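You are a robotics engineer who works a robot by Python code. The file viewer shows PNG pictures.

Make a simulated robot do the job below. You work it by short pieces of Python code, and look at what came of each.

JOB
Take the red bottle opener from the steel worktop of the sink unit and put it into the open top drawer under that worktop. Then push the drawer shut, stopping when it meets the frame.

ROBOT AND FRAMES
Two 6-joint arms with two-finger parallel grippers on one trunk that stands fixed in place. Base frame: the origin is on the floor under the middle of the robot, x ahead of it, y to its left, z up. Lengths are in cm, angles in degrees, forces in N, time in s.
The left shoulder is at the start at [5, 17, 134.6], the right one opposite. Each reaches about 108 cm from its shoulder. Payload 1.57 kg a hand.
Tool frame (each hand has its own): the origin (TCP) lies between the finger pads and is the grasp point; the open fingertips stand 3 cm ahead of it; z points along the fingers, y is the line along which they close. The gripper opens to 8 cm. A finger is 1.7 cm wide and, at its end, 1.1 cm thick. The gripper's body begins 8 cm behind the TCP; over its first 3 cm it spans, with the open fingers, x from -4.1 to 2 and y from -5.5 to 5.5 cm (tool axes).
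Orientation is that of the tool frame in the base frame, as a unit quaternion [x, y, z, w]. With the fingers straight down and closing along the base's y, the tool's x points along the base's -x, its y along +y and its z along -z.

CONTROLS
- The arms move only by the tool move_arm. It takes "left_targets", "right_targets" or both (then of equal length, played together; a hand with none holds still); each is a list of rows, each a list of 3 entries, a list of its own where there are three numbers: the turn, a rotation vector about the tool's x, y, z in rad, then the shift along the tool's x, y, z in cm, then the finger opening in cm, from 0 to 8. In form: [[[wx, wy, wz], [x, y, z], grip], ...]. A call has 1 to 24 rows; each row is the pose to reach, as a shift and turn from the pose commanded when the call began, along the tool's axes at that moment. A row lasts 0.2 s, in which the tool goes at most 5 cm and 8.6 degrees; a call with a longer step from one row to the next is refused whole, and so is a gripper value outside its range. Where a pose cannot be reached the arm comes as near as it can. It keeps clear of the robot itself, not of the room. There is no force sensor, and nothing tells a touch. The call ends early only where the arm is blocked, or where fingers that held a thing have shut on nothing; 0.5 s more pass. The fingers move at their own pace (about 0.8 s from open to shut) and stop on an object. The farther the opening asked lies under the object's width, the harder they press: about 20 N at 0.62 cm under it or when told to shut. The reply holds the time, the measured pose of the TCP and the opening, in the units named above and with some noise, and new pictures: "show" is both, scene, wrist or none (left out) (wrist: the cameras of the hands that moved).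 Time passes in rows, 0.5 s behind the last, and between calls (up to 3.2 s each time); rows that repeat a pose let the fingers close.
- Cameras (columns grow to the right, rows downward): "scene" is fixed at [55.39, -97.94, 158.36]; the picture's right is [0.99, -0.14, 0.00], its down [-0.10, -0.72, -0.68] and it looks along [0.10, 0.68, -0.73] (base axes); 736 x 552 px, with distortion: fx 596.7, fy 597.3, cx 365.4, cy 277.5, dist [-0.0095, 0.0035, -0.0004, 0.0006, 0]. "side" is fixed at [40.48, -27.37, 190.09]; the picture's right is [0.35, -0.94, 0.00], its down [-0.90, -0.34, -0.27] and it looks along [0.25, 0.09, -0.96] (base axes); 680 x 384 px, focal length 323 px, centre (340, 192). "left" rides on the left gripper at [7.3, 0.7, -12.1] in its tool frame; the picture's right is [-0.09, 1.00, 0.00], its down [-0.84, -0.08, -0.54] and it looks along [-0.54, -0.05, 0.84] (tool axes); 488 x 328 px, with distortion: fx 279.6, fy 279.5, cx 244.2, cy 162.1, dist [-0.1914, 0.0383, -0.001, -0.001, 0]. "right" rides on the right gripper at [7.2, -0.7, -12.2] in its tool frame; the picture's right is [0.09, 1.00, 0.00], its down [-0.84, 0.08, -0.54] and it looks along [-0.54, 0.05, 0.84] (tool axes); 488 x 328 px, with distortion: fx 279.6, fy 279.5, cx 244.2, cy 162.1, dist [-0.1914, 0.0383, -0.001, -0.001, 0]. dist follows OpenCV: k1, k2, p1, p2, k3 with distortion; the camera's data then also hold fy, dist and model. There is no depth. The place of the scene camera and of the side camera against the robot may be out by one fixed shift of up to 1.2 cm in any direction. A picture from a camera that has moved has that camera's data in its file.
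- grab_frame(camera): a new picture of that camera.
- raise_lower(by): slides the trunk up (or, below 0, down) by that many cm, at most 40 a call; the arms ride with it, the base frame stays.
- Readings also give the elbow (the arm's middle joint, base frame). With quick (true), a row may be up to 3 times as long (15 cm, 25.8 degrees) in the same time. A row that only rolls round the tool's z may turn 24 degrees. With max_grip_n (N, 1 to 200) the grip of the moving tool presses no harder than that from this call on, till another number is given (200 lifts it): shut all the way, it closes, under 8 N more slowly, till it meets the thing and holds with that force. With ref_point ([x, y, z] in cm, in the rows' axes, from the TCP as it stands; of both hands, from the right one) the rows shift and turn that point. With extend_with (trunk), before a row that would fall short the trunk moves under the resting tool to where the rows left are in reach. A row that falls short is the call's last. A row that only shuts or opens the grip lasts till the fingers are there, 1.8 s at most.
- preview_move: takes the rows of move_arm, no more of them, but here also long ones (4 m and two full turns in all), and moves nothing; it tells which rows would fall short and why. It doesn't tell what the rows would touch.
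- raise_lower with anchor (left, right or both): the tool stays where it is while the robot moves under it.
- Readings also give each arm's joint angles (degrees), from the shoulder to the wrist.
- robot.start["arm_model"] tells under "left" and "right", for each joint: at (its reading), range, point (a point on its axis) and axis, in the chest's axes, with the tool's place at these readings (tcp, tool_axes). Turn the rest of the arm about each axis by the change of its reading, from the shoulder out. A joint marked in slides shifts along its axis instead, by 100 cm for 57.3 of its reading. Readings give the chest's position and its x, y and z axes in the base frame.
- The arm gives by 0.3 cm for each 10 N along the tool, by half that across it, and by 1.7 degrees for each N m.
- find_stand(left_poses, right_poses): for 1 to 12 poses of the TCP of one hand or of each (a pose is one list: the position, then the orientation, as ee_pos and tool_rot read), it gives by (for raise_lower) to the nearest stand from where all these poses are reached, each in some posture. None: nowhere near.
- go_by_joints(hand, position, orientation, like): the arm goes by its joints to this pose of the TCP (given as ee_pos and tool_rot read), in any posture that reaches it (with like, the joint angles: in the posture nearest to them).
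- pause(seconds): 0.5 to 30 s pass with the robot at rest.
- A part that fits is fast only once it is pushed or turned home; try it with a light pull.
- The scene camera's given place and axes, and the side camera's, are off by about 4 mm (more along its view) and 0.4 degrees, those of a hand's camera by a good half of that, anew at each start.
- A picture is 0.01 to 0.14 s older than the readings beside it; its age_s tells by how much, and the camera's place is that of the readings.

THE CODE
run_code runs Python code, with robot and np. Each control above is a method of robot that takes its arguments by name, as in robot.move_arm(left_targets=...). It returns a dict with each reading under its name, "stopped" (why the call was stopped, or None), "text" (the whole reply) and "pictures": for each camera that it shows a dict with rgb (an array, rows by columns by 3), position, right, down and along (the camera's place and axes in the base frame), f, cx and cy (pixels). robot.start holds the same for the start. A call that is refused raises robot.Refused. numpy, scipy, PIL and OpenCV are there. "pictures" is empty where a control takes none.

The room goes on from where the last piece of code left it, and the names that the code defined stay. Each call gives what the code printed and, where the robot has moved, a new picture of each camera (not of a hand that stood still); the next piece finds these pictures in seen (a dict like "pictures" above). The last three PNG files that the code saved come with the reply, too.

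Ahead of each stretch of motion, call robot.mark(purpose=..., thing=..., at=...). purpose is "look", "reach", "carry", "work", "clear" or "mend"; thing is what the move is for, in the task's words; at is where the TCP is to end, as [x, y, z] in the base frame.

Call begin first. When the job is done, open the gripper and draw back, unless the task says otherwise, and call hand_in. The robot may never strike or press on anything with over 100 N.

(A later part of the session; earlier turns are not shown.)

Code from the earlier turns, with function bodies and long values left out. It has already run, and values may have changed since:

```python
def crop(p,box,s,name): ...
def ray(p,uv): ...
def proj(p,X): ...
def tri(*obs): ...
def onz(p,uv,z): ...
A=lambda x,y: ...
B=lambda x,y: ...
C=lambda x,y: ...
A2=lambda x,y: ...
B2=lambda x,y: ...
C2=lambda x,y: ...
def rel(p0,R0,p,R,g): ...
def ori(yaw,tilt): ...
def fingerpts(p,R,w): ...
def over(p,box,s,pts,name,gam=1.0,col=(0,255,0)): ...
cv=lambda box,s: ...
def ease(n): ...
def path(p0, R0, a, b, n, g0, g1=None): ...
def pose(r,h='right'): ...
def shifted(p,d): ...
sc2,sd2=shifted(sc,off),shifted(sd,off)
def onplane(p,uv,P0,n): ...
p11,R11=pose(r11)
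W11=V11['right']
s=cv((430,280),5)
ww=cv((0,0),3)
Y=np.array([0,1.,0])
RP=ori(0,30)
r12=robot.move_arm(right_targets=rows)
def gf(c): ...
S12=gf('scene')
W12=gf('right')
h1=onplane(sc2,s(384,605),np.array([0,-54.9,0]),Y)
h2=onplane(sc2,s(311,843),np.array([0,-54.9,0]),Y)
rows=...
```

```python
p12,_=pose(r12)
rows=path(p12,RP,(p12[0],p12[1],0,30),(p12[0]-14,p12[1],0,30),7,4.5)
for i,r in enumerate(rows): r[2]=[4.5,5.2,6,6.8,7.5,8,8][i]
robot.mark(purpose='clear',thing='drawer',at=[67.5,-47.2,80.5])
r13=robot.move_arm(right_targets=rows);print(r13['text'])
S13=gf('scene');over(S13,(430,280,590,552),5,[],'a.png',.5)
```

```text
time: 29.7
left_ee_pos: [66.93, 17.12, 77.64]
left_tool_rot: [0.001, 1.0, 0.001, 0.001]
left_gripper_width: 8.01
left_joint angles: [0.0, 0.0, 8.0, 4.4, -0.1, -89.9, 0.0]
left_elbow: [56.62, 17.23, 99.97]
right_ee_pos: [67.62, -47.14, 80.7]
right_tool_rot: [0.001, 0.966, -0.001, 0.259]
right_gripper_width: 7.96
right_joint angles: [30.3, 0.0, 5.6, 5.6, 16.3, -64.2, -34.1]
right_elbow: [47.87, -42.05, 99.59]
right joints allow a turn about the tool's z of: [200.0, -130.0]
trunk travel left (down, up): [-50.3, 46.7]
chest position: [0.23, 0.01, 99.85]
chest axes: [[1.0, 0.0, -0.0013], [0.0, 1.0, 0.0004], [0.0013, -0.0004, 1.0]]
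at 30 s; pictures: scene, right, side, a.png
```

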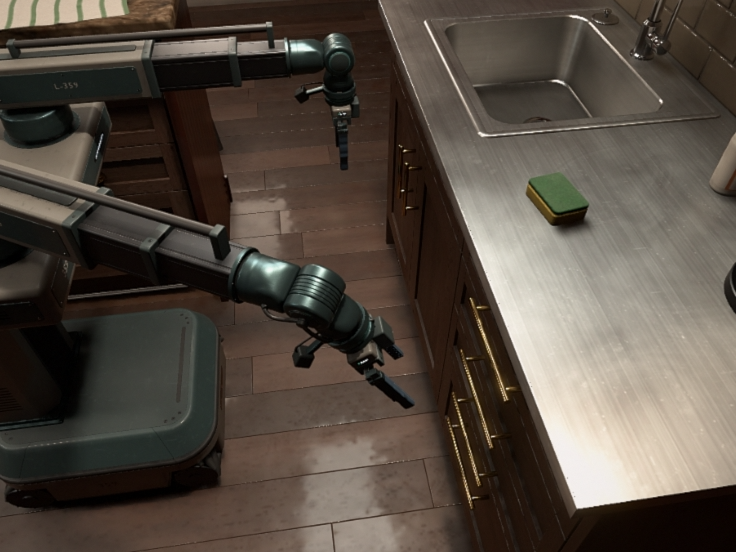

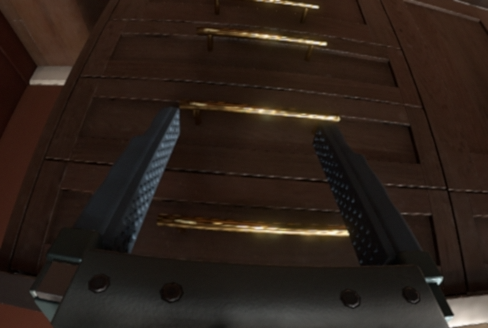

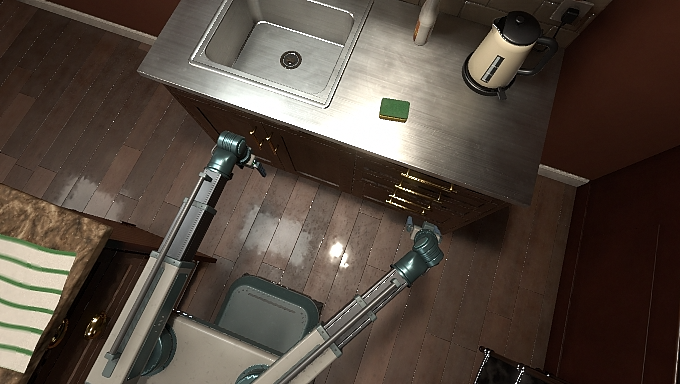

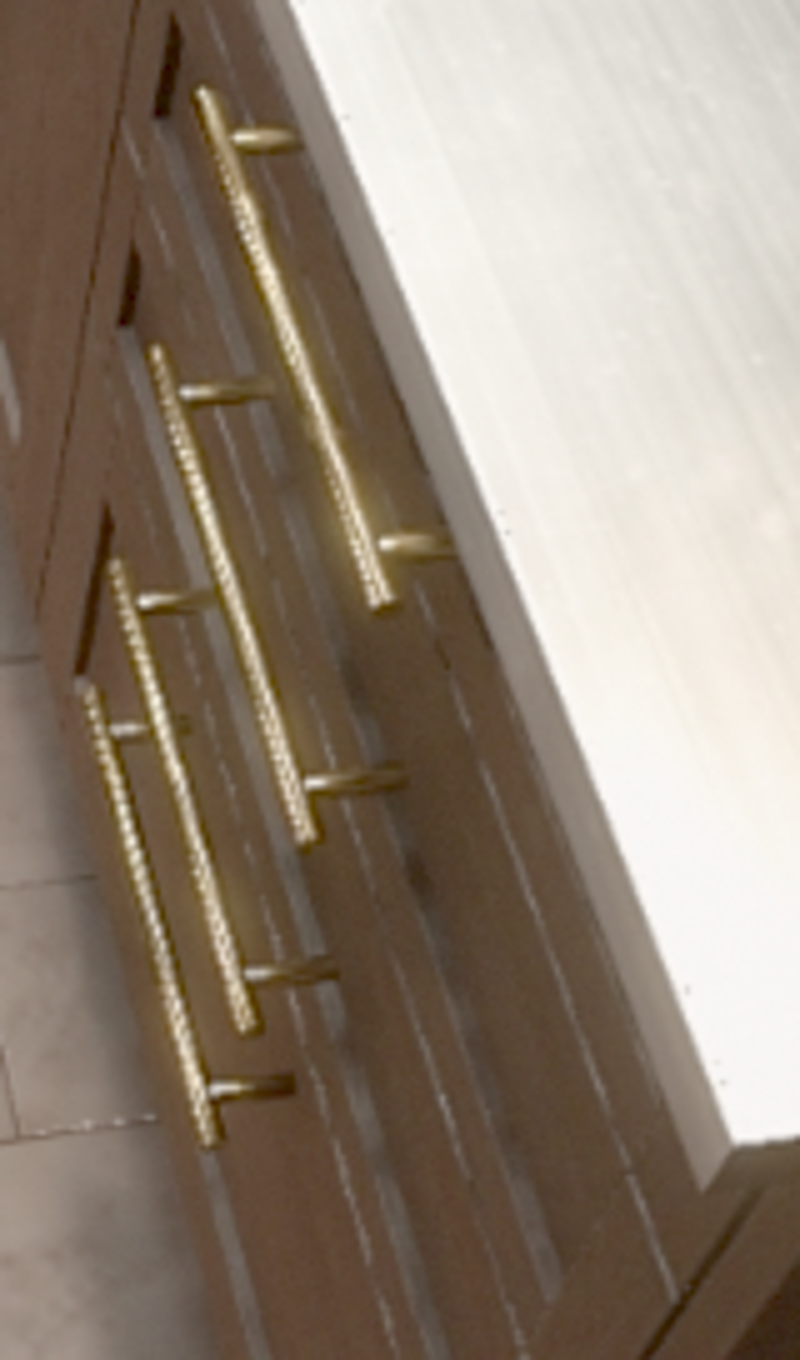

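Request:
hand_in()

```text
Handed in.
```

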